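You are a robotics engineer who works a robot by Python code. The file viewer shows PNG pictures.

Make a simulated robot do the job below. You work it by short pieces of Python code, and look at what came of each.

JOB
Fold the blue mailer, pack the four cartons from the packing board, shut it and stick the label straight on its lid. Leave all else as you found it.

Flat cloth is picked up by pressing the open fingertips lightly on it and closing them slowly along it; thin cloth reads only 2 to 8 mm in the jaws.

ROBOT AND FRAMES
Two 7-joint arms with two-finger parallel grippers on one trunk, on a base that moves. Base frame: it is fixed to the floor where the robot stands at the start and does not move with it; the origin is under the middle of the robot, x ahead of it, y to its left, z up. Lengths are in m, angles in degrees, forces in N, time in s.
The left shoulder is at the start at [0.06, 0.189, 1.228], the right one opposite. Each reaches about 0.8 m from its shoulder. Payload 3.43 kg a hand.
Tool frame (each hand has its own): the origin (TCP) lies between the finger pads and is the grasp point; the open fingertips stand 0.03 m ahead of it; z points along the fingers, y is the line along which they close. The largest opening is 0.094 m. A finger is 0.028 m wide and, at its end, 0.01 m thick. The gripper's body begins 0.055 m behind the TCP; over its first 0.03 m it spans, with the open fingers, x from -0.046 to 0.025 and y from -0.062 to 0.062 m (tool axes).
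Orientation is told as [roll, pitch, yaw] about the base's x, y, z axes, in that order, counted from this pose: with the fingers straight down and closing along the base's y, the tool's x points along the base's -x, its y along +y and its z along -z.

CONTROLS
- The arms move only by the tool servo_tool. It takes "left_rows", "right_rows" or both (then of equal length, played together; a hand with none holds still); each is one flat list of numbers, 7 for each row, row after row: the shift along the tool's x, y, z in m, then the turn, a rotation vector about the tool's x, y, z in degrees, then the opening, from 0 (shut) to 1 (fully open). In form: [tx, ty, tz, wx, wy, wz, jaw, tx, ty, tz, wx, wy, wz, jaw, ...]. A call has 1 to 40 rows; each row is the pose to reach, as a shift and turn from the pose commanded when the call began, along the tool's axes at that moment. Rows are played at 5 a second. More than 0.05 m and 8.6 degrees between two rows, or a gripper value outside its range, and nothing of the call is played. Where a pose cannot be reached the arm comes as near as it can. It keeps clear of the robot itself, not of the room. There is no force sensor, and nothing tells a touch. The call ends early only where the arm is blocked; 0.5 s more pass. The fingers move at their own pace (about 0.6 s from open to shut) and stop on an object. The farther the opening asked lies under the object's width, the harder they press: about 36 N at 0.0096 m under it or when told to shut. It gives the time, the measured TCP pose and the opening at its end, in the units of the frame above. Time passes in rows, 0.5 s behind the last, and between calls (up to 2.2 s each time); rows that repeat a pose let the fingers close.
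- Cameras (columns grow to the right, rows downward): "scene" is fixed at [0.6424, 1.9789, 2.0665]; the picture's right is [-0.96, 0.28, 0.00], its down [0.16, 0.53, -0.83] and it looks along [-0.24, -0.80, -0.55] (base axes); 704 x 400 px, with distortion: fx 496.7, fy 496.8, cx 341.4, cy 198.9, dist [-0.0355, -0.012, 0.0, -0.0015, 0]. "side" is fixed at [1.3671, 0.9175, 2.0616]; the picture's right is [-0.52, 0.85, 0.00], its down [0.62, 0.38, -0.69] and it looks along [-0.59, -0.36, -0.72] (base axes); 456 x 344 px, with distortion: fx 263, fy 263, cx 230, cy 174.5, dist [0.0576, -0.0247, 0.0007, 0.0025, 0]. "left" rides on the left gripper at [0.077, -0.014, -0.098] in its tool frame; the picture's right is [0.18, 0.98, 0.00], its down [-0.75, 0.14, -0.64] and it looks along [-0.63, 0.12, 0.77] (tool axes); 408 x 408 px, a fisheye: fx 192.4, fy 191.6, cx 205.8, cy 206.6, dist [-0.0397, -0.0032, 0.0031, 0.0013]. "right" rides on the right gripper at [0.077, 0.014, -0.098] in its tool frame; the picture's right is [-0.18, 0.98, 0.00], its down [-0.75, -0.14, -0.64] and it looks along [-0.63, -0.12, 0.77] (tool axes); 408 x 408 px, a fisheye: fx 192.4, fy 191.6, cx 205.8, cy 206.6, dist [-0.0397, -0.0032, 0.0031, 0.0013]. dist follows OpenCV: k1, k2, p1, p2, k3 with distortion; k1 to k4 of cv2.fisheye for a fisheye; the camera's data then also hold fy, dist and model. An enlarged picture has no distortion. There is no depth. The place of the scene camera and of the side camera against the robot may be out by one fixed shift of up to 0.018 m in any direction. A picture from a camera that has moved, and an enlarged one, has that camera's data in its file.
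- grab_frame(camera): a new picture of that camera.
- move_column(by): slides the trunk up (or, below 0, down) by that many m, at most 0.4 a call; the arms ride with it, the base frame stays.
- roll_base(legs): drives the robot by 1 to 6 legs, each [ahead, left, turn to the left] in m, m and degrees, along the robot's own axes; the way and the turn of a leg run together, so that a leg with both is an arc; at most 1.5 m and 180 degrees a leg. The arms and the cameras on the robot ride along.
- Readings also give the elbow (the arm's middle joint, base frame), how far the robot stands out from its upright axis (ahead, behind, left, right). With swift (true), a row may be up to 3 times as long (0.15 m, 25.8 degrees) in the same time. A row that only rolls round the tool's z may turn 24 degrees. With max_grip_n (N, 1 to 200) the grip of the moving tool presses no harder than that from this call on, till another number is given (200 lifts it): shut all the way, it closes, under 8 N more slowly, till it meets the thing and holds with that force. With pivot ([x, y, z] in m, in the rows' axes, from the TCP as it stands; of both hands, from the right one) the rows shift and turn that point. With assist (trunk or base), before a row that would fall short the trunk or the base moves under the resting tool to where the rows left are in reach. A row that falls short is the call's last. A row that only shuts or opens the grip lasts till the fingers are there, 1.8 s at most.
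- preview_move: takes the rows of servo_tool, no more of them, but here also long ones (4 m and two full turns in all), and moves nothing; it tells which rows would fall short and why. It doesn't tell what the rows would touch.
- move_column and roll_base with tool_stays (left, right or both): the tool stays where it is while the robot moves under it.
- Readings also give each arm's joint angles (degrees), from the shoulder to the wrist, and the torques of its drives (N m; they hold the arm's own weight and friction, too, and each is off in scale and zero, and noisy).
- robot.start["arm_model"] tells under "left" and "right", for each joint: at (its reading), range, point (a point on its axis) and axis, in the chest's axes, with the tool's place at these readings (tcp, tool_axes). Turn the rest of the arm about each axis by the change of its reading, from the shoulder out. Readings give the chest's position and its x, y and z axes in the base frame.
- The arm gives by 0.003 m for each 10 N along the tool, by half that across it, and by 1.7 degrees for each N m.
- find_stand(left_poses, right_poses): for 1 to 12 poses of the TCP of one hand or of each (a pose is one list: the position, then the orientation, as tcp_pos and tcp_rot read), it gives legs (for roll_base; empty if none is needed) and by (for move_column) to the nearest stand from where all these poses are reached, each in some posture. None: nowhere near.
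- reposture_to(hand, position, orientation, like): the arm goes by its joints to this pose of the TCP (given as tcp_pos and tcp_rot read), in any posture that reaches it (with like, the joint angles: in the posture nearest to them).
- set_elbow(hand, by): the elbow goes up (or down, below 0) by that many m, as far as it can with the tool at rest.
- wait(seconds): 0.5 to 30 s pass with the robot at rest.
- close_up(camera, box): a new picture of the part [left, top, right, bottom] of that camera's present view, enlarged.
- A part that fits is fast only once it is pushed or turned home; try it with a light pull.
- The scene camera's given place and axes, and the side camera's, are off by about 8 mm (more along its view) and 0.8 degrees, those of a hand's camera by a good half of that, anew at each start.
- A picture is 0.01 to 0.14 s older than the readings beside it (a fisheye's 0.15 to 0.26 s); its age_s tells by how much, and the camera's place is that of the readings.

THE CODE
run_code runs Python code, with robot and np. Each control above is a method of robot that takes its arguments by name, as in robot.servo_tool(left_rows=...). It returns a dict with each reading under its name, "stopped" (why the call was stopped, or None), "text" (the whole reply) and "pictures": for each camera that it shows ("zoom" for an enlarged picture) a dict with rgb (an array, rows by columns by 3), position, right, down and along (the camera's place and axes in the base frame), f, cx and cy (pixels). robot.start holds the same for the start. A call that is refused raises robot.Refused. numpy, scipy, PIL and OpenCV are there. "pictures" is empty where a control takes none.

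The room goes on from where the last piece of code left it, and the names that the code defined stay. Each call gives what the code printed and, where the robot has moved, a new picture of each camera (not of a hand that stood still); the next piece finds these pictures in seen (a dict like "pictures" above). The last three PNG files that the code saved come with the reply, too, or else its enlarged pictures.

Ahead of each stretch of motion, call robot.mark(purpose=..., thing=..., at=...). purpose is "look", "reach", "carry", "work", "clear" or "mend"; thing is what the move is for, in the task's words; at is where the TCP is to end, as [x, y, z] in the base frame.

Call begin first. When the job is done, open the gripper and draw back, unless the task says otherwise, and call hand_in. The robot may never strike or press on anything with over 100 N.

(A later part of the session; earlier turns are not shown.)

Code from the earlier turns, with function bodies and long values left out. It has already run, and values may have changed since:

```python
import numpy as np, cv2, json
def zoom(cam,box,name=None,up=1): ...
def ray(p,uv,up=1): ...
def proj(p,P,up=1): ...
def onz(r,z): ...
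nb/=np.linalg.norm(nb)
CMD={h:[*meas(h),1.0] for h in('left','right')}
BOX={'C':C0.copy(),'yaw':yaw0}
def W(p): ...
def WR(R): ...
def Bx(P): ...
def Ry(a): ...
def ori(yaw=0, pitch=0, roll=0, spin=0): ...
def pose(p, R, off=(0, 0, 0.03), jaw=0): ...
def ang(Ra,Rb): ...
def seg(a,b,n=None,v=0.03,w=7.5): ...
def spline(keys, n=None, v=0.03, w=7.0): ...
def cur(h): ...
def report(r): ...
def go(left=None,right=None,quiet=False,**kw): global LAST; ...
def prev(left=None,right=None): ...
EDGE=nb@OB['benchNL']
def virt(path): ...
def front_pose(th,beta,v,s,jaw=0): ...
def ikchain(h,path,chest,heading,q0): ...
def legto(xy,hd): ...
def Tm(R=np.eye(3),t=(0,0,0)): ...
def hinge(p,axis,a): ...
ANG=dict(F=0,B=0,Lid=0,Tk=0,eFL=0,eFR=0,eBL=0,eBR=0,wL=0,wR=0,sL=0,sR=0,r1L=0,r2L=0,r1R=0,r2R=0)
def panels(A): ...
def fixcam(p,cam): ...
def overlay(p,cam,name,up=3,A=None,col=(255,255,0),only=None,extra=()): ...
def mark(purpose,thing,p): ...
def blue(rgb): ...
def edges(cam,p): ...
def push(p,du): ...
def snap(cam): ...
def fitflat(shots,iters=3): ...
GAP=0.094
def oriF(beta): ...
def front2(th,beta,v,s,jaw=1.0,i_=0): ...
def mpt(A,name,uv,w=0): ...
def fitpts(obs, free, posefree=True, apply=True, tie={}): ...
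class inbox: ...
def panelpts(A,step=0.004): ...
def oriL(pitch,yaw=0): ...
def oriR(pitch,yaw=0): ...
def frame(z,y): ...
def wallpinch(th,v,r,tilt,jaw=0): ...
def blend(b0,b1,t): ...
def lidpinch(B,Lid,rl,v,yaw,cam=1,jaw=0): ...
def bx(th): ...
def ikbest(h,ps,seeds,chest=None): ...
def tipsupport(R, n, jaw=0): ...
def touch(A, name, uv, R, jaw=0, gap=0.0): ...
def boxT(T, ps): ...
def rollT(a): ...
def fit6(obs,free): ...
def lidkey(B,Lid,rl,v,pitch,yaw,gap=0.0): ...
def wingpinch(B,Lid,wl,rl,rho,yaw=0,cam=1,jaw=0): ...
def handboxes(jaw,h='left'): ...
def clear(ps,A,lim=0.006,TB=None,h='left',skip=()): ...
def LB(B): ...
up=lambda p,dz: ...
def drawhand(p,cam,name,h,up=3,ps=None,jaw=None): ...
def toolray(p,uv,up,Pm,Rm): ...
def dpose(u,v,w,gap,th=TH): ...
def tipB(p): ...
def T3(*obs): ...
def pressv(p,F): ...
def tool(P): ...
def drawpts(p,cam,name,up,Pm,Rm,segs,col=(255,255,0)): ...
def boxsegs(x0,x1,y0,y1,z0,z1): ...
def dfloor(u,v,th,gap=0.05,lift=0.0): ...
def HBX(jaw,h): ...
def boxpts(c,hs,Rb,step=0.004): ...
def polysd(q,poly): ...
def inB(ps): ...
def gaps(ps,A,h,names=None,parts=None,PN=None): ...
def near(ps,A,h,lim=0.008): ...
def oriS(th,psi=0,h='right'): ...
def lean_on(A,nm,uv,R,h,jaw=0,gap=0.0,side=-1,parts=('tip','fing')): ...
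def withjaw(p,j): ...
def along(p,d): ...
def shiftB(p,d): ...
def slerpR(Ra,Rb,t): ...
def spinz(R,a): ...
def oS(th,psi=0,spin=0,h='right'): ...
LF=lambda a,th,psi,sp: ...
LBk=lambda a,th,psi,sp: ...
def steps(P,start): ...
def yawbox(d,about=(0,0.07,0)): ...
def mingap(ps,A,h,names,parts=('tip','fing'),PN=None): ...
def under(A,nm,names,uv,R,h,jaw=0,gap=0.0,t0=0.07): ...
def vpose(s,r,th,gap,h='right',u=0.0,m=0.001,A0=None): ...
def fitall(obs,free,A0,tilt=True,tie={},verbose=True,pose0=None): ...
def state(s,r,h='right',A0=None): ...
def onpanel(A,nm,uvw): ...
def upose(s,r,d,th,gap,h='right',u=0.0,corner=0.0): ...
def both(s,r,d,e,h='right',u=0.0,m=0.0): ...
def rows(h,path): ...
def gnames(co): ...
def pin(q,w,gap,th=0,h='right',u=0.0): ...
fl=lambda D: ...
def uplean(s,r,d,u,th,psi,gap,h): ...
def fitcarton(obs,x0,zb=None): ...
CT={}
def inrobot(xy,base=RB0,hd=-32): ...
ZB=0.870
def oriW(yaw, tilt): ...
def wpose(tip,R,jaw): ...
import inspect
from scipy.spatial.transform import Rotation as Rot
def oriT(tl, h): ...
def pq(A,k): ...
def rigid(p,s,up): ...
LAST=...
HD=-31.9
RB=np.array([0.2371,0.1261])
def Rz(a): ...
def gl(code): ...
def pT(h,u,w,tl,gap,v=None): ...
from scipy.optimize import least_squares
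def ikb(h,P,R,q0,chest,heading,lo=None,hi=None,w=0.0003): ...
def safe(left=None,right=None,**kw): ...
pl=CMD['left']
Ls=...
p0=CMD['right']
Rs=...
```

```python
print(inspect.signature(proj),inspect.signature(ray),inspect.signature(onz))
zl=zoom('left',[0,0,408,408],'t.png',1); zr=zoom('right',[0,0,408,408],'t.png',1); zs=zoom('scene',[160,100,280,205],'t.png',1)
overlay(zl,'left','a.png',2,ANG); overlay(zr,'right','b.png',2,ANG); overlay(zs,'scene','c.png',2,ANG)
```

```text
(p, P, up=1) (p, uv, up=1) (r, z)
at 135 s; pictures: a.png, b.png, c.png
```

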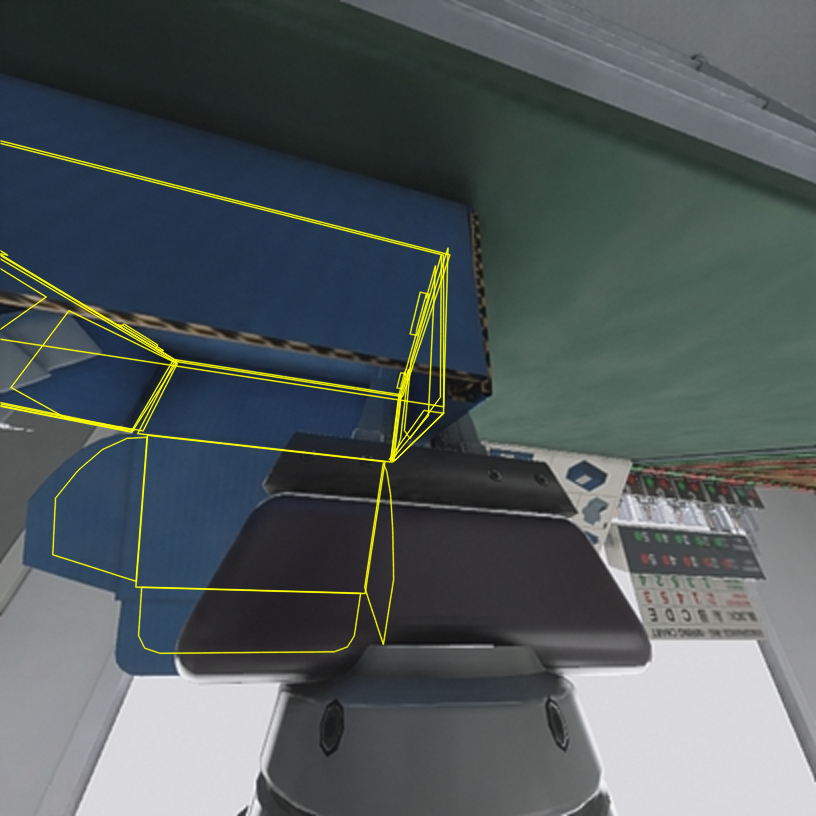

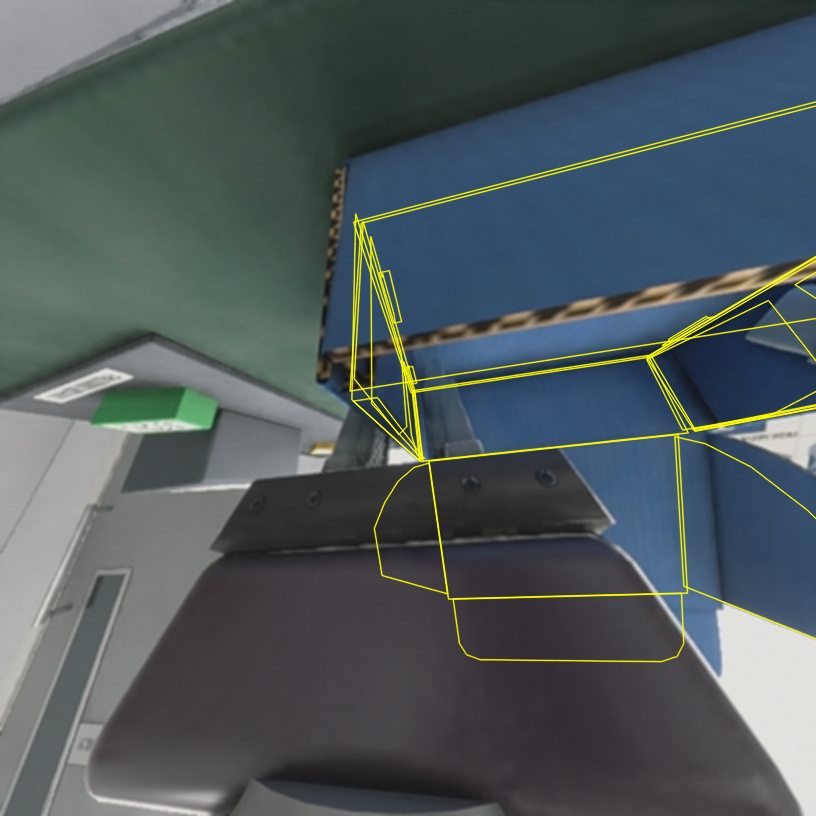

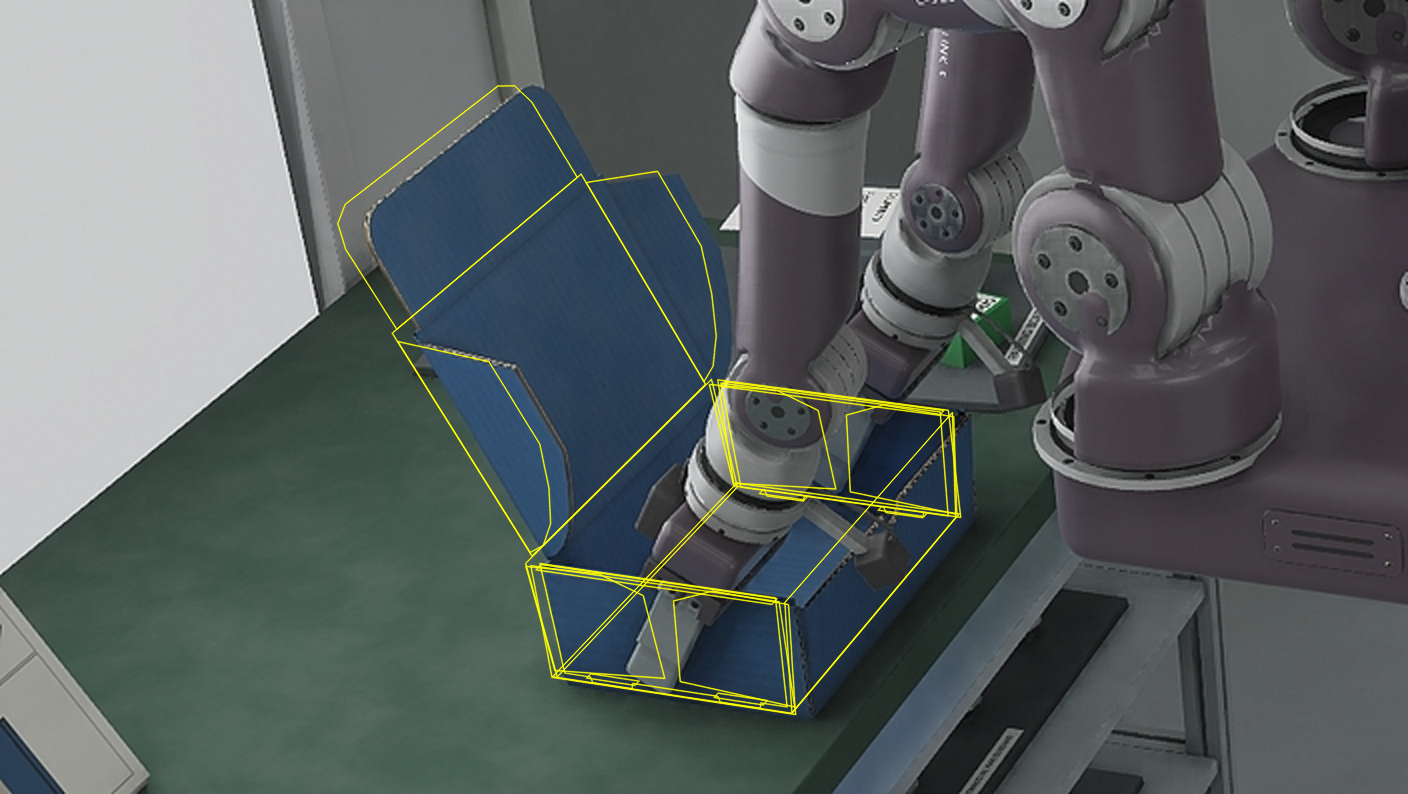

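```python
def fitbox(obs,free=(),A0=None,dz=False):
    A0=dict(ANG if A0 is None else A0); Cs=BOX['C'].copy(); ys=BOX['yaw']
    cams=[(fixcam(p,cam),up,pts) for p,cam,up,pts in obs]
    def f(x):
        A=dict(A0); A.update({k:A0[k]+x[4+i] for i,k in enumerate(free)})
        PN_=panels(A); C=Cs+Rz(ys)@np.array([x[0],x[1],x[3]*dz]); Rw=Rz(ys+x[2]); e=[]
        for p,up,pts in cams:
            for q,px in pts:
                Q=np.array(PN_[q[0]][0][q[1]]) if isinstance(q[0],str) else np.array(q)
                P=C+Rw@Q; o,dv=ray(p,px,up); dv=dv/np.linalg.norm(dv); w_=P-o
                e.append((w_-dv*(w_@dv))*1000/(1+1.5*np.linalg.norm(w_)))
        return np.r_[np.concatenate(e),x[3]*10]
    s=least_squares(f,np.zeros(4+len(free)),x_scale=[.001,.001,.3,.001]+[1]*len(free),loss='soft_l1')
    x=s.x; A=dict(A0); A.update({k:A0[k]+x[4+i] for i,k in enumerate(free)})
    print('du,dv,dyaw,dz',np.round(x[:4],4),{k:round(A[k],1) for k in free},'res',np.round(np.linalg.norm(f(x)[:-1].reshape(-1,3),axis=1),1))
    return Cs+Rz(ys)@np.array([x[0],x[1],0]),ys+x[2],A
print(ray(fixcam(zs,'scene'),(813,718),2))
obs=[(zs,'scene',2,[((-0.08,0.124,-0.003),(813,718)),((0.08,0.124,-0.003),(568,683)),((0.08,0.124,0.078),(544,567)),((-0.08,0.124,0.077),(797,606)),((-0.08,-0.124,-0.003),(974,520)),(('wL',5),(516,366)),(('wL',6),(420,343)),(('Lid',1),(600,176)),(('wR',5),(680,176))]),
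(zl,'left',2,[((-0.08,0.124,-0.003),(478,207)),((-0.08,0.124,0.0765),(492,392)),(('Lid',1),(118,596)),(('wR',5),(24,562))]),
(zr,'right',2,[((-0.08,-0.124,-0.003),(335,165)),((-0.08,-0.124,0.0765),(317,378)),(('Lid',2),(722,606))])]
Cn,yn,An=fitbox(obs,('Lid','wL','wR'))
```

```text
(array([0.6437, 1.9808, 2.064 ]), array([-0.0283, -0.8466, -0.5314]))
du,dv,dyaw,dz [-0.0136  0.003   0.4416 -0.    ] {'Lid': np.float64(-18.3), 'wL': np.float64(75.6), 'wR': np.float64(1.7)} res [0.9 0.7 0.7 0.4 0.7 0.1 0.4 0.2 0.4 1.2 1.1 1.3 1.5 1.1 1.  1.2]
at 135 s; pictures: none, as the robot has not moved
```

```python
BOX['C']=Cn; BOX['yaw']=yn; ANG.update(An)
CH=np.array([0.239,0.1262,1.234])
print('inside',BOX['C']@nb-EDGE-0.005,inrobot(BOX['C'][:2],RB,HD))
LAB=np.array([[0.5776,-0.4449],[0.546,-0.515],[0.443,-0.467],[0.473,-0.399]])
def obst():
    O={k:(np.array([v[0],v[1],ZB+v[5]/2]),Rz(v[2]),np.array(v[3:6])/2) for k,v in CT.items() if k not in PACKED}
    for k,v in PACKED.items(): O[k]=(W((v[0],v[1],CT[k][5]/2)),WR(Rz(v[2])),np.array(CT[k][3:6])/2)
    if LABON: O['label']=(np.r_[LAB.mean(0),0.945],Rz(-24.5),np.array([0.058,0.039,0.003]))
    O['board']=(np.array([0.56,-0.46,ZB-0.0045]),Rz(-24.5),np.array([0.215,0.11,0.0045]))
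    return O
PACKED={}; LABON=True
def surf(c,hs,R,n=5):
    g=np.linspace(-1,1,n); P=np.array([[a,b,d] for a in g for b in g for d in g if max(abs(a),abs(b),abs(d))==1])
    return c+(P*hs)@R.T
def sdf(P,o):
    q=np.abs((P-o[0])@o[1])-o[2]
    return np.linalg.norm(np.maximum(q,0),axis=1)+np.minimum(q.max(1),0)
def handpts(p,h,held=None):
    D={}
    for nm,c,hs,R in HBX(p[2],h):
        D.setdefault(nm,[]).append(p[0]+surf(c,hs,R,7)@p[1].T)
    if held is not None: D['held']=[p[0]+surf(held[0],held[2],held[1],7)@p[1].T]
    return {k:np.vstack(v) for k,v in D.items()}
def heldgap(P,A):
    Q=np.array([Bx(x) for x in P]); out={}
    for k,(poly,T) in panels(A).items():
        if k.startswith('slot') or k[0]=='e': continue
        poly=np.array(poly); o=poly[0]; n=T[:3,2]; e1=T[:3,0]; e2=T[:3,1]
        p2=np.c_[(poly-o)@e1,(poly-o)@e2]; q2=np.c_[(Q-o)@e1,(Q-o)@e2]; dz=np.abs((Q-o)@n+0.0015)-0.0015
        sd=polysd(q2,p2)
        out[k]=float(np.min(np.hypot(np.maximum(sd,0),np.maximum(dz,0))))
    return out
def check(Ps,h,start=None,held=None,skip=(),lim=0.012,A=None,sub=2):
    A=ANG if A is None else A; O=obst(); res={}; prevp=start or CMD[h]
    for i,p in enumerate(Ps):
        for s in np.arange(1,sub+1)/sub:
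            q=(prevp[0]*(1-s)+p[0]*s,slerpR(prevp[1],p[1],s),prevp[2]*(1-s)+p[2]*s)
            D=handpts(q,h,held); g=dict(gaps(q,A,h))
            for k,o in O.items():
                if k in skip: continue
                for nm,P in D.items(): g[k+'/'+nm]=sdf(P,o).min()
            if held is not None:
                g.update({k+'/held':v for k,v in heldgap(D['held'],A).items()})
            for k,v in g.items():
                if v<lim and not k.startswith(('slot','e')) and v<res.get(k,(9,))[0]: res[k]=(round(float(v),4),i)
        prevp=p
    return res
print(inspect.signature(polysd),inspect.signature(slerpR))
print(np.round(oriW(-31.6,20),2), np.round(WR(oriT(20,'right')),2))
for k,yaw in (('red',-29.4),('yellow',-75.5),('black',-29.7),('green',-42.1)):
    v=CT[k]
    for tl in (0,5,10,15,20,25,30):
        R=Rz(yaw)@oriT(tl,'right'); 
        out=[]
        for zz in (0.01,0.09):
            p=wpose(np.array([v[0],v[1],ZB+zz]),R,1)
            out.append(ikb('right',p[0],p[1],[0,60,0,90,0,40,0],CH,HD,lo={5:1}))
        if out[0][1]<0.5: print(k,tl,out)
```

```text
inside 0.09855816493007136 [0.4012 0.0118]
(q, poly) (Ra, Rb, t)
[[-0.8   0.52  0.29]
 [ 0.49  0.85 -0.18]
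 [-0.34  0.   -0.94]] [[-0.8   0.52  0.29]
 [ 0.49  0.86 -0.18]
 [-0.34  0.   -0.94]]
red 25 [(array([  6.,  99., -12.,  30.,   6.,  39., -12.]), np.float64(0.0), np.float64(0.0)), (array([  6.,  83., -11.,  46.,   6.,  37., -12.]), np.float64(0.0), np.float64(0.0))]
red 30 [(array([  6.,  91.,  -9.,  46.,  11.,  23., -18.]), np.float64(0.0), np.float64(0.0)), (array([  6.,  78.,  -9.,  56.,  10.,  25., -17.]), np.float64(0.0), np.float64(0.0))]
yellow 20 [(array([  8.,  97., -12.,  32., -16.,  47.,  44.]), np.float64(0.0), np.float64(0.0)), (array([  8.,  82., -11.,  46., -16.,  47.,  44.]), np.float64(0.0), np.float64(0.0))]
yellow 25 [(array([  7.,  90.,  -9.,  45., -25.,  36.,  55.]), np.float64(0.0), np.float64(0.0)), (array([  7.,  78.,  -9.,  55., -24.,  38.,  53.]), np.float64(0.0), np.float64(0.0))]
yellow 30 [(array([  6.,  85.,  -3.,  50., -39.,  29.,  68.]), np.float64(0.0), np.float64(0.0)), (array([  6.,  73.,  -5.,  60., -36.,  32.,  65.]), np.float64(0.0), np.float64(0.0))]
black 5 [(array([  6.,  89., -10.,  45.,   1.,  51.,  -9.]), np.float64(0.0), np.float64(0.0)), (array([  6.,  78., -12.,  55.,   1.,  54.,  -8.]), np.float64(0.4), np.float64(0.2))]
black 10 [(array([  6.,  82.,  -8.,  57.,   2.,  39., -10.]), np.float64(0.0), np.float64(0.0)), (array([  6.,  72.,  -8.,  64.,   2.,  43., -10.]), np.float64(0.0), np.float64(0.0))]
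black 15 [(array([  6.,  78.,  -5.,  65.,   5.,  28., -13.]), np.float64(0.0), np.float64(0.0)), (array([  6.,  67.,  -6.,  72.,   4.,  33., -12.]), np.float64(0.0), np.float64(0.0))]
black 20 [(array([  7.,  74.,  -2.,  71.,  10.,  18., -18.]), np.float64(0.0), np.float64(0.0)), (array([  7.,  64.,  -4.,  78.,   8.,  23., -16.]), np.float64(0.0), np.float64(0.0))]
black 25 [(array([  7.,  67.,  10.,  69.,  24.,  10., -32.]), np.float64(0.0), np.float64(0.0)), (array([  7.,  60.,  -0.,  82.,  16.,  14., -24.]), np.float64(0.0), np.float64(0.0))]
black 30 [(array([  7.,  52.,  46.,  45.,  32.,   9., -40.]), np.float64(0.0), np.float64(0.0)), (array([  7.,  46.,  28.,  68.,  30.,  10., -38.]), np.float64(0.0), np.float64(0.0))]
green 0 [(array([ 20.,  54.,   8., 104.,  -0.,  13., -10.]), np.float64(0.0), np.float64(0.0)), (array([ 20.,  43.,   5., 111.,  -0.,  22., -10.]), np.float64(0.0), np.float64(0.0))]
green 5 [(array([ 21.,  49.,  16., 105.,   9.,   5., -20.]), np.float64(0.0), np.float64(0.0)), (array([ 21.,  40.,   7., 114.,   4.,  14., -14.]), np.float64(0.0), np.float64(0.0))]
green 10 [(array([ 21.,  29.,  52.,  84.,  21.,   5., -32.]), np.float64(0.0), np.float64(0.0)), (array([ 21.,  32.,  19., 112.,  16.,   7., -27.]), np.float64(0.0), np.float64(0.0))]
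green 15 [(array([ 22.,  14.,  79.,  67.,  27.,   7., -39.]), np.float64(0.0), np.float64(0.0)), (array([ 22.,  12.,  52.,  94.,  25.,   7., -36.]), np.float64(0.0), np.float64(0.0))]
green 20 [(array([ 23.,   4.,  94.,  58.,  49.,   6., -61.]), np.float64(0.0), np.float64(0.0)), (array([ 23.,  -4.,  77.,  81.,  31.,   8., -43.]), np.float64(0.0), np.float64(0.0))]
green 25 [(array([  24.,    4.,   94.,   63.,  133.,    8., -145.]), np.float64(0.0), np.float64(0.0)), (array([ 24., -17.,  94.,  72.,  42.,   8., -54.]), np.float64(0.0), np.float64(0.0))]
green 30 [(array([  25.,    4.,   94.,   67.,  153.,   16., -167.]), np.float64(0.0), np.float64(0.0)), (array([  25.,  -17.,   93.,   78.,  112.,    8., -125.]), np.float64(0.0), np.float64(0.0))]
at 135 s; pictures: none, as the robot has not moved
```

```python
def oriV(h,i,f,spin=0):
    sg=1 if h=='left' else -1
    R=Rot.from_euler('y',-f,degrees=True).as_matrix()@Rot.from_euler('x',-sg*i,degrees=True).as_matrix()@np.array([[0,sg,0],[sg,0,0],[0,0,-1.]])
    return Rz(spin*sg)@R
print(np.round(oriV('left',30,10),2),np.linalg.det(oriV('left',30,10)),np.round(oriV('right',30,10),2))
HU_,HW_=0.084,0.0773
def lidpt(l,s,n,v):   # l: lid angle from closed; n toward the inside
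    a=np.radians(l); e=np.array([-np.cos(a),0,np.sin(a)]); ni=np.array([-np.sin(a),0,-np.cos(a)])
    return np.array([HU_,v,HW_])+e*s+ni*n
for i,f in ((30,0),(30,10),(25,10),(25,15),(30,15),(30,20)):
  for h in ('left','right'):
    sg=1 if h=='left' else -1; out=[]; q=[0,40,10,90,0,40,0]
    for l,du,vv in ((113,0,0.16),(113,0,0.102),(90,0.005,0.102),(70,0.015,0.102),(48,0.03,0.102)):
        R=oriV(h,i,f); c=lidpt(l,0.115,0.04,sg*vv)+[du,0,0]
        p=pose(c,R,off=(-0.0135,-sg*0.026,0.03),jaw=0.55)
        q,e1,e2=ikb(h,p[0],p[1],q,CH,HD,lo={5:1}); out.append((q.astype(int).tolist(),e1))
    print(i,f,h,[(o[0][4:],float(o[1])) for o in out], out[1][0][:4],out[-1][0][:4])
```

```text
[[ 0.09  0.98  0.15]
 [ 0.87  0.   -0.5 ]
 [-0.49  0.17 -0.85]] 1.0000000000000002 [[ 0.09 -0.98  0.15]
 [-0.87  0.    0.5 ]
 [-0.49 -0.17 -0.85]]
30 0 left [([36, 54, -127], 3.0), ([38, 53, -123], 0.0), ([42, 47, -129], 0.0), ([47, 43, -137], 0.0), ([54, 38, -145], 0.0)] [7, 51, -12, 98] [8, 46, -3, 116]
30 0 right [([37, 54, -126], 2.6), ([39, 53, -121], 0.0), ([43, 47, -128], 0.0), ([48, 42, -135], 0.0), ([54, 38, -144], 0.0)] [4, 52, -12, 97] [5, 46, -3, 115]
30 10 left [([43, 50, -137], 0.0), ([46, 45, -134], 0.0), ([51, 42, -141], 0.0), ([56, 38, -148], 0.0), ([63, 35, -157], 0.0)] [7, 27, 27, 85] [9, 18, 43, 96]
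30 10 right [([43, 49, -136], 0.0), ([46, 45, -132], 0.0), ([51, 41, -139], 0.0), ([56, 38, -147], 0.0), ([63, 35, -155], 0.0)] [4, 27, 27, 83] [5, 17, 44, 94]
25 10 left [([38, 46, -132], 0.0), ([41, 42, -127], 0.0), ([45, 37, -134], 0.0), ([51, 34, -142], 0.0), ([59, 31, -151], 0.0)] [5, 26, 26, 86] [6, 15, 44, 97]
25 10 right [([39, 45, -130], 0.0), ([41, 41, -125], 0.0), ([46, 37, -132], 0.0), ([52, 33, -140], 0.0), ([60, 30, -149], 0.0)] [2, 27, 25, 85] [2, 15, 44, 96]
25 15 left [([43, 42, -139], 0.0), ([46, 38, -134], 0.0), ([51, 35, -141], 0.0), ([57, 32, -149], 0.0), ([65, 29, -158], 0.0)] [5, 18, 36, 84] [6, 5, 57, 92]
25 15 right [([43, 42, -137], 0.0), ([45, 37, -132], 0.0), ([51, 34, -139], 0.0), ([58, 31, -147], 0.0), ([65, 29, -156], 0.0)] [2, 19, 36, 83] [3, 6, 57, 91]
30 15 left [([48, 47, -144], 0.0), ([51, 42, -140], 0.0), ([56, 39, -148], 0.0), ([61, 37, -155], 0.0), ([68, 35, -164], 0.0)] [8, 20, 37, 82] [9, 8, 56, 91]
30 15 right [([48, 46, -142], 0.0), ([51, 42, -138], 0.0), ([56, 39, -146], 0.0), ([62, 36, -153], 0.0), ([69, 34, -162], 0.0)] [4, 20, 37, 81] [6, 9, 57, 90]
30 20 left [([52, 45, -150], 0.0), ([56, 40, -147], 0.0), ([61, 38, -154], 0.0), ([66, 36, -161], 0.0), ([73, 34, -170], 0.0)] [8, 12, 48, 79] [10, -1, 69, 86]
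30 20 right [([53, 44, -148], 0.0), ([56, 39, -145], 0.0), ([61, 37, -152], 0.0), ([67, 35, -159], 0.0), ([73, 34, -168], 0.0)] [4, 12, 49, 77] [6, -1, 70, 84]
at 135 s; pictures: none, as the robot has not moved
```

```python
def grasp(k,yaw,tl,htip,jaw,fwd=0.0125,lat=0.0):
    v=CT[k]; R=Rz(yaw)@oriT(tl,'right')
    tip=np.array([v[0],v[1],ZB+htip])+Rz(yaw)@np.array([fwd*np.sin(np.radians(tl)),lat,0])
    return wpose(tip,R,jaw)
gR=grasp('red',-29.4,25,0.019,1.0)
preR=along(gR,-0.075)
kR=[CMD['right'],pT('right',0.016,0.07,27,0.034,0.1215),pT('right',0.022,0.108,26,0.05,0.135),pT('right',0.075,0.13,25,0.08,0.245),pT('right',0.19,0.125,25,0.094,0.268),preR]
Lw=pose(lidpt(113,0.12,0.04,0.155),oriV('left',30,10),off=(-0.0135,-0.026,0.03),jaw=0.052/GAP)
kL=[CMD['left'],pT('left',0.014,0.07,24,0.034,0.119),pose((0.012,0.135,0.112),oriV('left',6,16,-80),jaw=0.04/GAP),pose((0.05,0.19,0.16),oriV('left',22,12,-38),jaw=0.048/GAP),Lw]
Rs=spline(kR,v=0.032); Ls=spline(kL,v=0.03,w=8)
n=max(len(Rs),len(Ls)); Rs=spline(kR,n=n); Ls=spline(kL,n=n)
print(n,steps(Ls,CMD['left']),steps(Rs,CMD['right']))
print(check(Ls,'left')); print(check(Rs,'right'))
print(prev(Ls,Rs))
print(prev(None,Rs+seg(preR,gR)))
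```

```text
35 (np.float64(0.03822746247749335), np.float64(7.378047390623922)) (np.float64(0.014853300699584876), np.float64(0.5632267806379335))
{'sL/tip': (0.0064, 11), 'sL/fing': (0.0091, 0), 'rL/fing': (0.0106, 0), 'iL/tip': (0.005, 7), 'iL/fing': (0.0104, 0), 'rL/tip': (0.0042, 10), 'wL/fing': (0.0045, 25), 'wL/body': (0.0079, 20), 'wL/tip': (0.0096, 26)}
{'sR/tip': (0.0111, 0), 'sR/fing': (0.0105, 0), 'rR/fing': (0.0086, 0), 'iR/tip': (0.0075, 0), 'iR/fing': (0.0071, 0), 'rR/tip': (0.0098, 1)}
left hand would fall short: row 5 (row 5: joint 2, 3, 5 at its end (1 is at the shoulder); short by 0.003 m and 4.0 degrees; another posture of the arm reaches the last pose; with assist the robot looks for a place from which the rows are in reach)
right hand would fall short: row 31, 32, 33, 34, 35 (row 31: joint 5 at its end (1 is at the shoulder); short by 0.007 m and 0.0 degrees; another posture of the arm reaches the last pose; with assist the robot looks for a place from which the rows are in reach)
right hand would fall short: row 31, 32, 33, 34, 35, 36, 37, 38 (row 31: joint 5 at its end (1 is at the shoulder); short by 0.006 m and 0.0 degrees; another posture of the arm reaches the last pose; with assist the robot looks for a place from which the rows are in reach)
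at 135 s; pictures: scene, side
```

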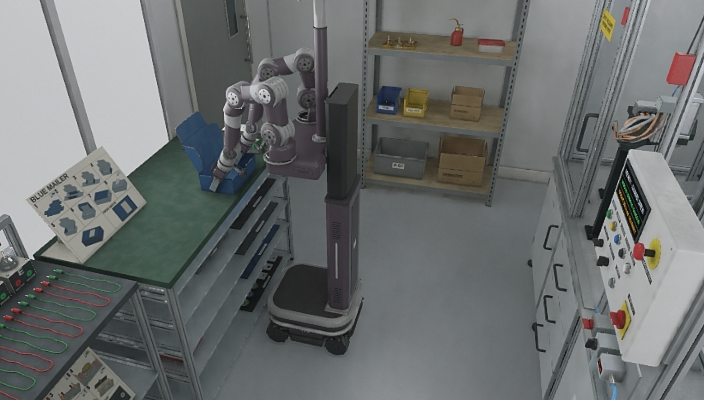

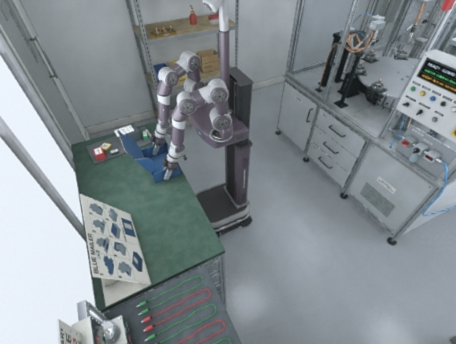

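```python
def oriV(h,i,f,spin=0):
    sg=1 if h=='left' else -1
    return Rot.from_euler('y',-f,degrees=True).as_matrix()@Rot.from_euler('x',-sg*i,degrees=True).as_matrix()@Rz(spin*sg)@np.array([[0,sg,0],[sg,0,0],[0,0,-1.]])
print(np.round(oriV('left',0,0,90)),np.round(oriS(0,0,'left')))
kR=[CMD['right'],pT('right',0.016,0.065,16,0.036,0.1215),pT('right',0.016,0.106,6,0.05,0.13),pT('right',0.06,0.125,6,0.075,0.245),pT('right',0.17,0.12,14,0.094,0.27),preR]
kL=[CMD['left'],pT('left',0.012,0.065,15,0.034,0.119),pose((0.005,0.124,0.108),oriV('left',0,5,85),jaw=0.04/GAP),pose((0.03,0.185,0.15),oriV('left',13,6,45),jaw=0.048/GAP),Lw]
Rs=spline(kR,v=0.032); Ls=spline(kL,v=0.03,w=8)
n=max(len(Rs),len(Ls)); Rs=spline(kR,n=n); Ls=spline(kL,n=n)
print(n,steps(Ls,CMD['left']),steps(Rs,CMD['right']))
print(check(Ls,'left')); print(check(Rs,'right'))
print(prev(Ls,Rs))
print(prev(None,Rs+seg(preR,gR)))
```

```text
[[-1.  0.  0.]
 [ 0.  1.  0.]
 [ 0.  0. -1.]] [[-1. -0.  0.]
 [-0.  1. -0.]
 [ 0. -0. -1.]]
16 (np.float64(0.03224571816247866), np.float64(7.296456595181464)) (np.float64(0.03413611995545779), np.float64(6.707506441702105))
{'sL/tip': (0.009, 0), 'sL/fing': (0.0086, 0), 'rL/fing': (0.0101, 0), 'iL/tip': (0.0108, 0), 'iL/fing': (0.0102, 0), 'rL/tip': (0.0116, 0)}
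{'sR/tip': (0.0113, 0), 'sR/fing': (0.0107, 0), 'rR/fing': (0.0096, 0), 'iR/tip': (0.0085, 0), 'iR/fing': (0.0081, 0), 'rR/tip': (0.0114, 0)}
every row is in reach
every row is in reach
at 135 s; pictures: scene, side
```

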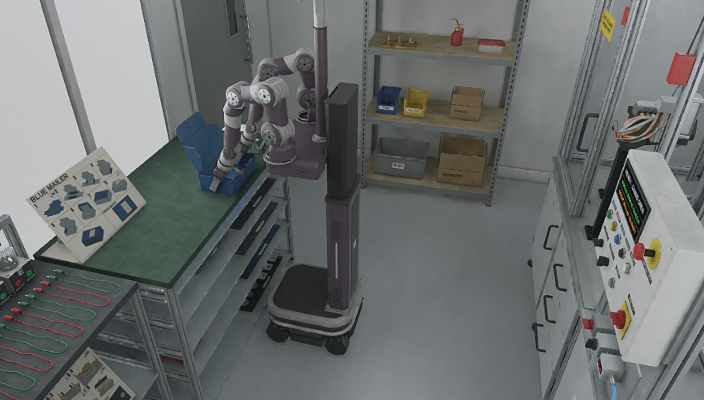

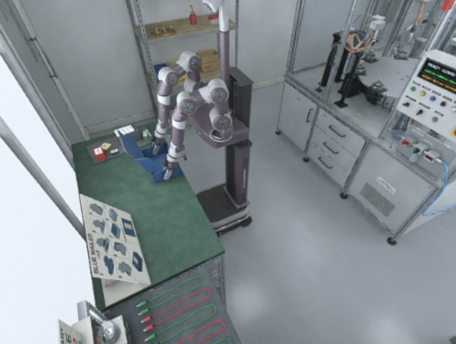

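```python
Ls=[withjaw(p,0.052/GAP) for p in Ls]
Rs=[withjaw(p,max(p[2],0.052/GAP)) for p in Rs]
print(check(Ls,'left',lim=0.01)); print(check(Rs,'right',lim=0.01))
mark('reach','red carton',gR)
r=safe(Ls,Rs)
zr=zoom('right',[100,60,320,280],'a.png',2)
zs=zoom('scene',[160,100,280,205],'c.png',2)
```

```text
{}
{}
NOT RUN: left hand would fall short: row 3 (row 3: the arm can't take that pose from this posture; short by 0.008 m and 2.0 degrees; another posture of the arm reaches the last pose; with assist the robot looks for a place from which the rows are in reach)
right hand would fall short: row 3 (row 3: the arm can't take that pose from this posture; short by 0.008 m and 2.0 degrees; another posture of the arm reaches the last pose; with assist the robot looks for a place from which the rows are in reach)
at 135 s; pictures: scene, side, a.png, c.png
```

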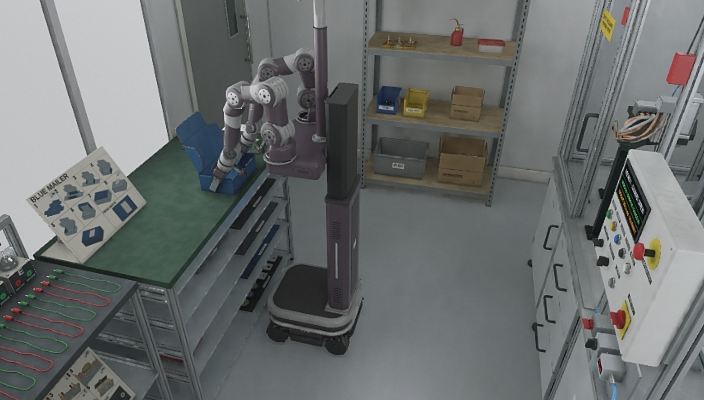

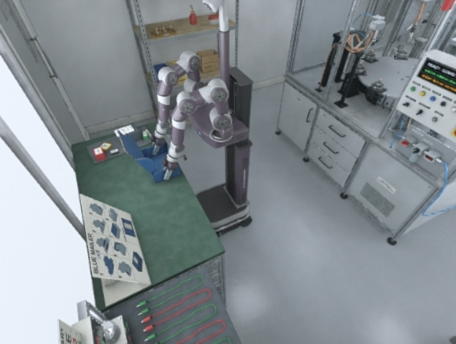

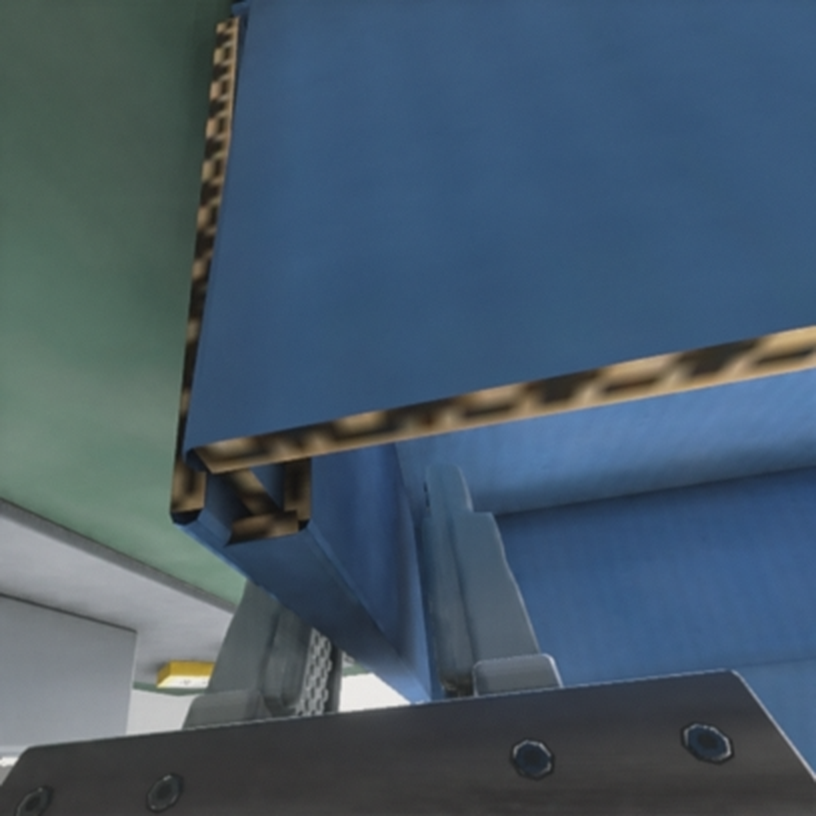

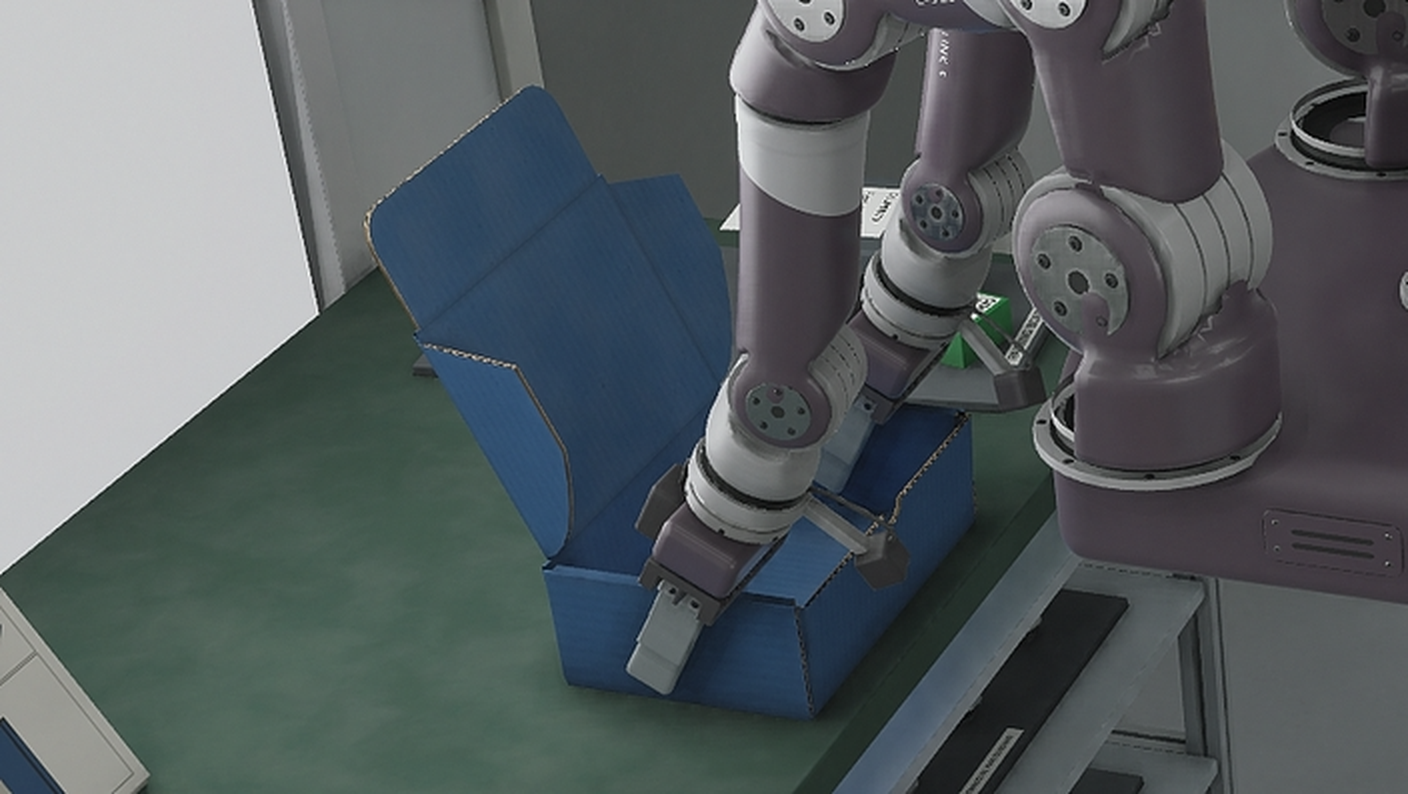

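```python
def resample(P,start,ts):
    Q=[start]+list(P); out=[]
    for t in ts:
        i=min(int(t),len(P)-1); s=t-i
        out.append((Q[i][0]*(1-s)+Q[i+1][0]*s,slerpR(Q[i][1],Q[i+1][1],s),Q[i+1][2]))
    return out
N=len(Ls)
for nm,ts in (('a',list(np.arange(0.5,4.01,0.5))+list(range(5,N+1))),('b',[0.6,1.2,1.6,2.0,2.4,2.8,3.3,4]+list(range(5,N+1))),('c',[0.7,1.4,2.1,2.8,3.5,4.2]+list(range(5,N+1)))):
    L2=resample(Ls,CMD['left'],ts); R2=resample(Rs,CMD['right'],ts)
    res=[prev(L2,R2) for _ in range(3)]
    print(nm,len(ts),[t[:70] for t in res])
    if all('every row' in t for t in res): break
else: L2=None
if L2:
    mark('reach','red carton',gR)
    r=go(L2,R2)
    zr=zoom('right',[100,60,320,280],'a.png',2)
    zs=zoom('scene',[160,100,280,205],'c.png',2)
```

```text
a 20 ['every row is in reach', 'every row is in reach', 'every row is in reach']
left tip(B) [0.1204 0.1682 0.2023] err mm [-0.4  1.4  1.2] deg 0.3 gap 0.0518 q [14.1, 26.5, 27.6, 81.6, 42.2, 50.6, -135.5] tq [0.67, -12.1, -8.28, -3.95, 0.57, 0.39, -0.2]
right tip(B) [ 0.2993 -0.2596  0.095 ] err mm [-0.   0.8  1.8] deg 0.3 gap 0.0934 q [6.6, 78.5, -18.5, 67.7, 8.7, 27.5, -16.2] tq [0.05, -18.45, -10.58, -5.01, -0.01, -0.39, 0.04]
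t 142.4 stopped None chest [0.2407, 0.1268, 1.2312] [0.2371, 0.1262, -31.9]
at 142 s; pictures: scene, right, left, side, a.png, c.png
```

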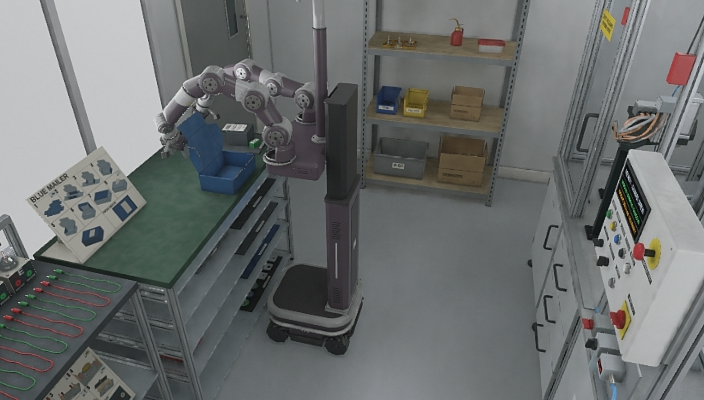

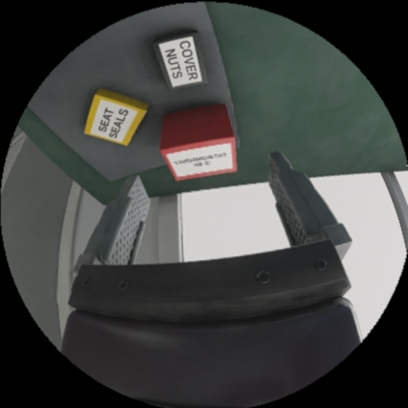

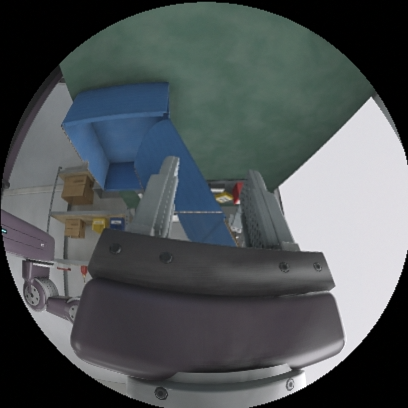

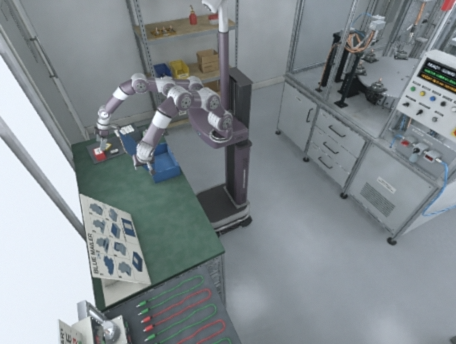

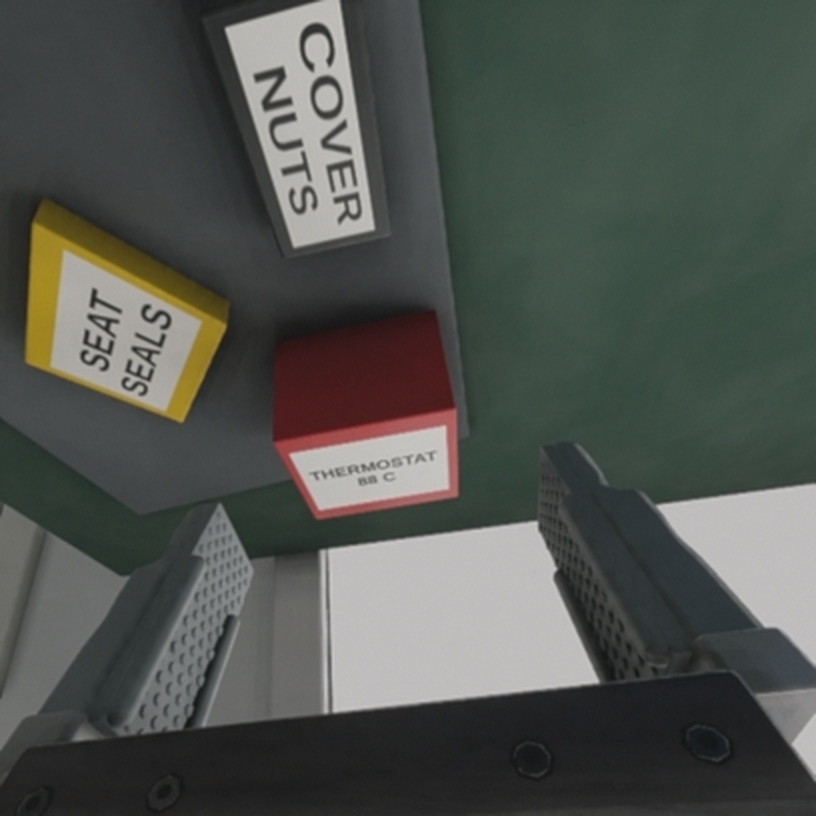

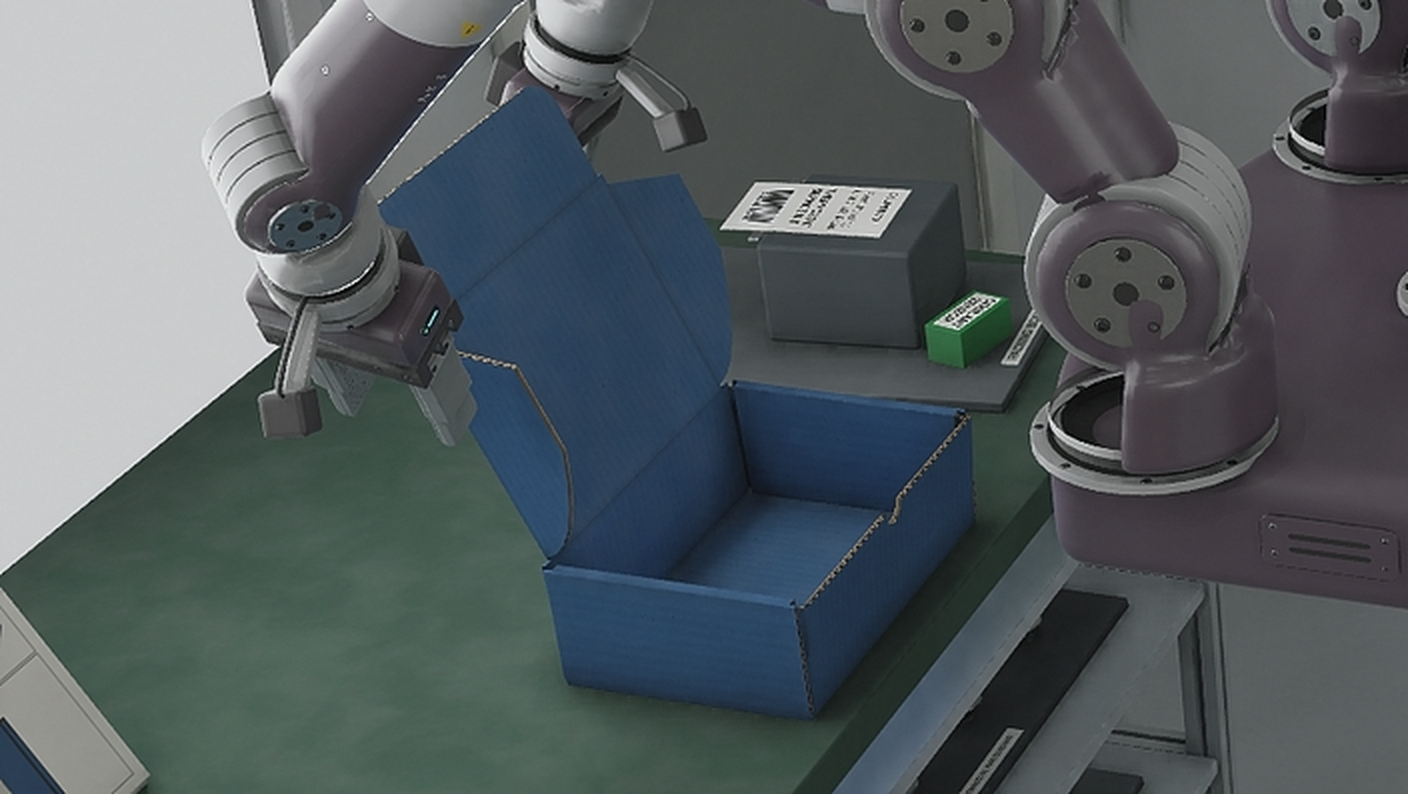

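```python
zf=fixcam(zr,'right')
def hit(p,px,z,up=2):
    o,dv=ray(p,px,up); return o+dv*(z-o[2])/dv[2]
def rect(P):
    P=np.array(P)[:,:2]; c=P.mean(0); e=[P[(i+1)%4]-P[i] for i in range(4)]
    return np.round(c,4),[round(float(np.linalg.norm(x)),4) for x in e],[round(float(np.degrees(np.arctan2(x[1],x[0]))),1) for x in e]
print('red',rect([hit(zf,q,ZB+0.0514) for q in ((274,440),(456,407),(458,497),(316,519))]))
print(' top near',[np.round(hit(zf,q,ZB+0.0514),4) for q in ((274,440),(456,407))],'bottom',[np.round(hit(zf,q,ZB),4) for q in ((277,342),(436,309))])
print('yellow',rect([hit(zf,q,ZB+0.0136) for q in ((33,222),(225,327),(183,422),(25,362))]))
print(' top near',[np.round(hit(zf,q,ZB+0.0136),4) for q in ((33,222),(225,327))],'bottom',[np.round(hit(zf,q,ZB),4) for q in ((44,198),(229,299))])
zb=zoom('right',[130,10,230,110],'a.png',2)
print(CT)
```

```text
red (array([ 0.7312, -0.4704]), [0.0665, 0.0545, 0.0674, 0.054], [60.5, -29.3, -120.0, 149.7])
 top near [array([ 0.6912, -0.4859,  0.9214]), array([ 0.724 , -0.428 ,  0.9214])] bottom [array([ 0.6903, -0.4848,  0.87  ]), array([ 0.7227, -0.4276,  0.87  ])]
yellow (array([ 0.6474, -0.5189]), [0.056, 0.0545, 0.0564, 0.0559], [13.0, -75.6, -165.5, 103.9])
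 top near [array([ 0.6134, -0.4984,  0.8836]), array([ 0.6679, -0.4859,  0.8836])] bottom [array([ 0.6134, -0.4989,  0.87  ]), array([ 0.6673, -0.4841,  0.87  ])]
{'red': array([  0.7284,  -0.4666, -29.4103,   0.0516,   0.0651,   0.0514]), 'black': array([  0.6533,  -0.4207, -29.6662,   0.049 ,   0.0318,   0.0158]), 'yellow': array([ 0.6477, -0.514 , 14.5016,  0.055 ,  0.0543,  0.0136]), 'green': array([  0.4225,  -0.3662, -42.1155,   0.0288,   0.0583,   0.0273]), 'disp': array([  0.4817,  -0.447 , -23.9299,   0.106 ,   0.1153,   0.0717])}
at 142 s; pictures: a.png
```

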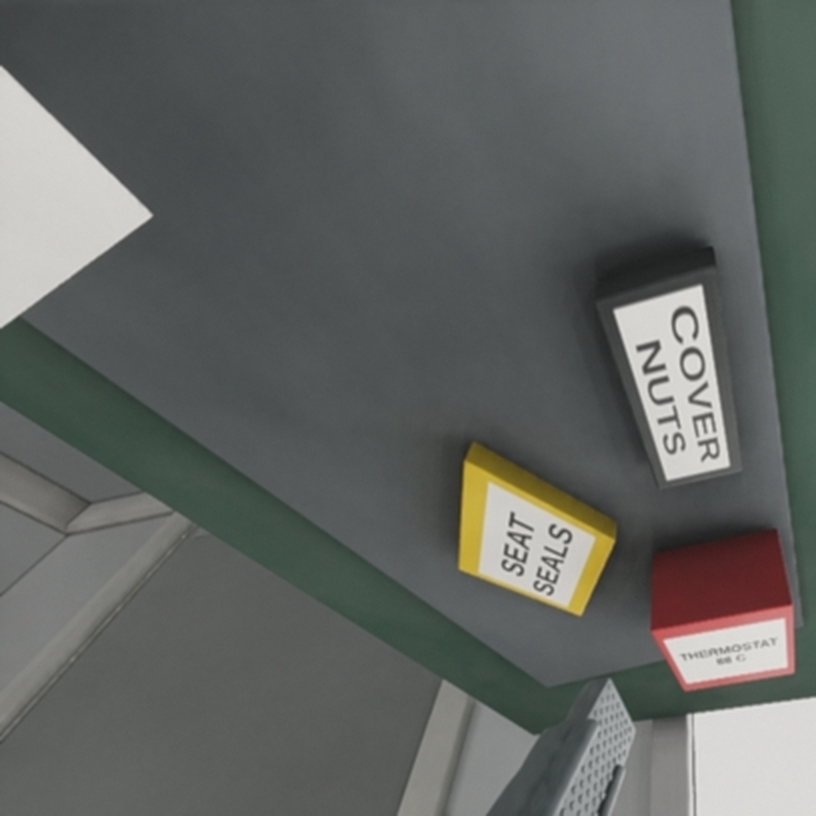

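```python
zf2=fixcam(zb,'right')
print('black',rect([hit(zf2,q,ZB+0.0158) for q in ((597,298),(716,265),(741,470),(659,489))]),'label FL',np.round(hit(zf2,(153,215),0.945),4))
CT['red'][:]=[0.7302,-0.4695,-29.6,0.0535,0.0662,0.0514]
CT['yellow'][:]=[0.6474,-0.5183,14.0,0.0558,0.055,0.0136]
def heldof(k,p):
    v=CT[k]; c=np.array([v[0],v[1],ZB+v[5]/2])
    return (p[1].T@(c-p[0]),p[1].T@Rz(v[2]),np.array(v[3:6])/2)
def placepose(k,held,u,v,dyaw,dw=0.0):
    Rc=WR(Rz(dyaw)); R=Rc@held[1].T; c=W((u,v,CT[k][5]/2+dw))
    return (c-R@held[0],R,0.0)
def up(p,dz,jaw=None,du=0,dv=0):
    q=shiftB(p,(du,dv,dz)); return q if jaw is None else withjaw(q,jaw)
gR=grasp('red',-29.6,25,0.019,1.0)
A1=spline([CMD['right'],along(gR,-0.03),gR],v=0.025)
print(len(A1),check(A1,'right'))
hR=heldof('red',gR); pR=placepose('red',hR,0.035,0.043,0,0.0)
def via(u,v,w,R,held):   # carton's bottom centre at box (u,v,w)
    c=W((u,v,w+held[2][2])); return (c-R@held[0],R,0.0)
g0=withjaw(gR,0)
kk=[g0,up(g0,0.045,du=-0.012),via(0.20,-0.265,0.10,gR[1],hR),via(0.06,-0.225,0.105,pR[1],hR),via(0.015,-0.08,0.105,pR[1],hR),via(0.03,0.035,0.075,pR[1],hR),up(pR,0.03),up(pR,0.006)]
A2=spline(kk,v=0.036)
jw=CT['red'][4]/GAP
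print(len(A2),check([withjaw(p,jw) for p in A2+[pR]],'right',start=withjaw(g0,jw),held=hR,skip=('red',),lim=0.02))
print(prev(None,A1+[g0]+A2+[pR]))
print(Bx(gR[0]),Bx(CMD['left'][0]))
```

```text
black (array([ 0.653 , -0.4238]), [0.0338, 0.0495, 0.0341, 0.05], [59.9, -30.3, -119.3, 149.4]) label FL [ 0.5753 -0.4508  0.945 ]
4 {}
20 {'yellow/held': (0.0199, 0), 'board/held': (0.0175, 0), 'B/held': (0.0153, 20), 'base/tip': (0.0133, 20), 'F/cam': (0.0115, 20), 'base/held': (0.0, 20), 'table/tip': (0.0161, 20)}
every row is in reach
[ 0.3214 -0.2614  0.0524] [0.1163 0.1817 0.2268]
at 142 s; pictures: scene, side
```

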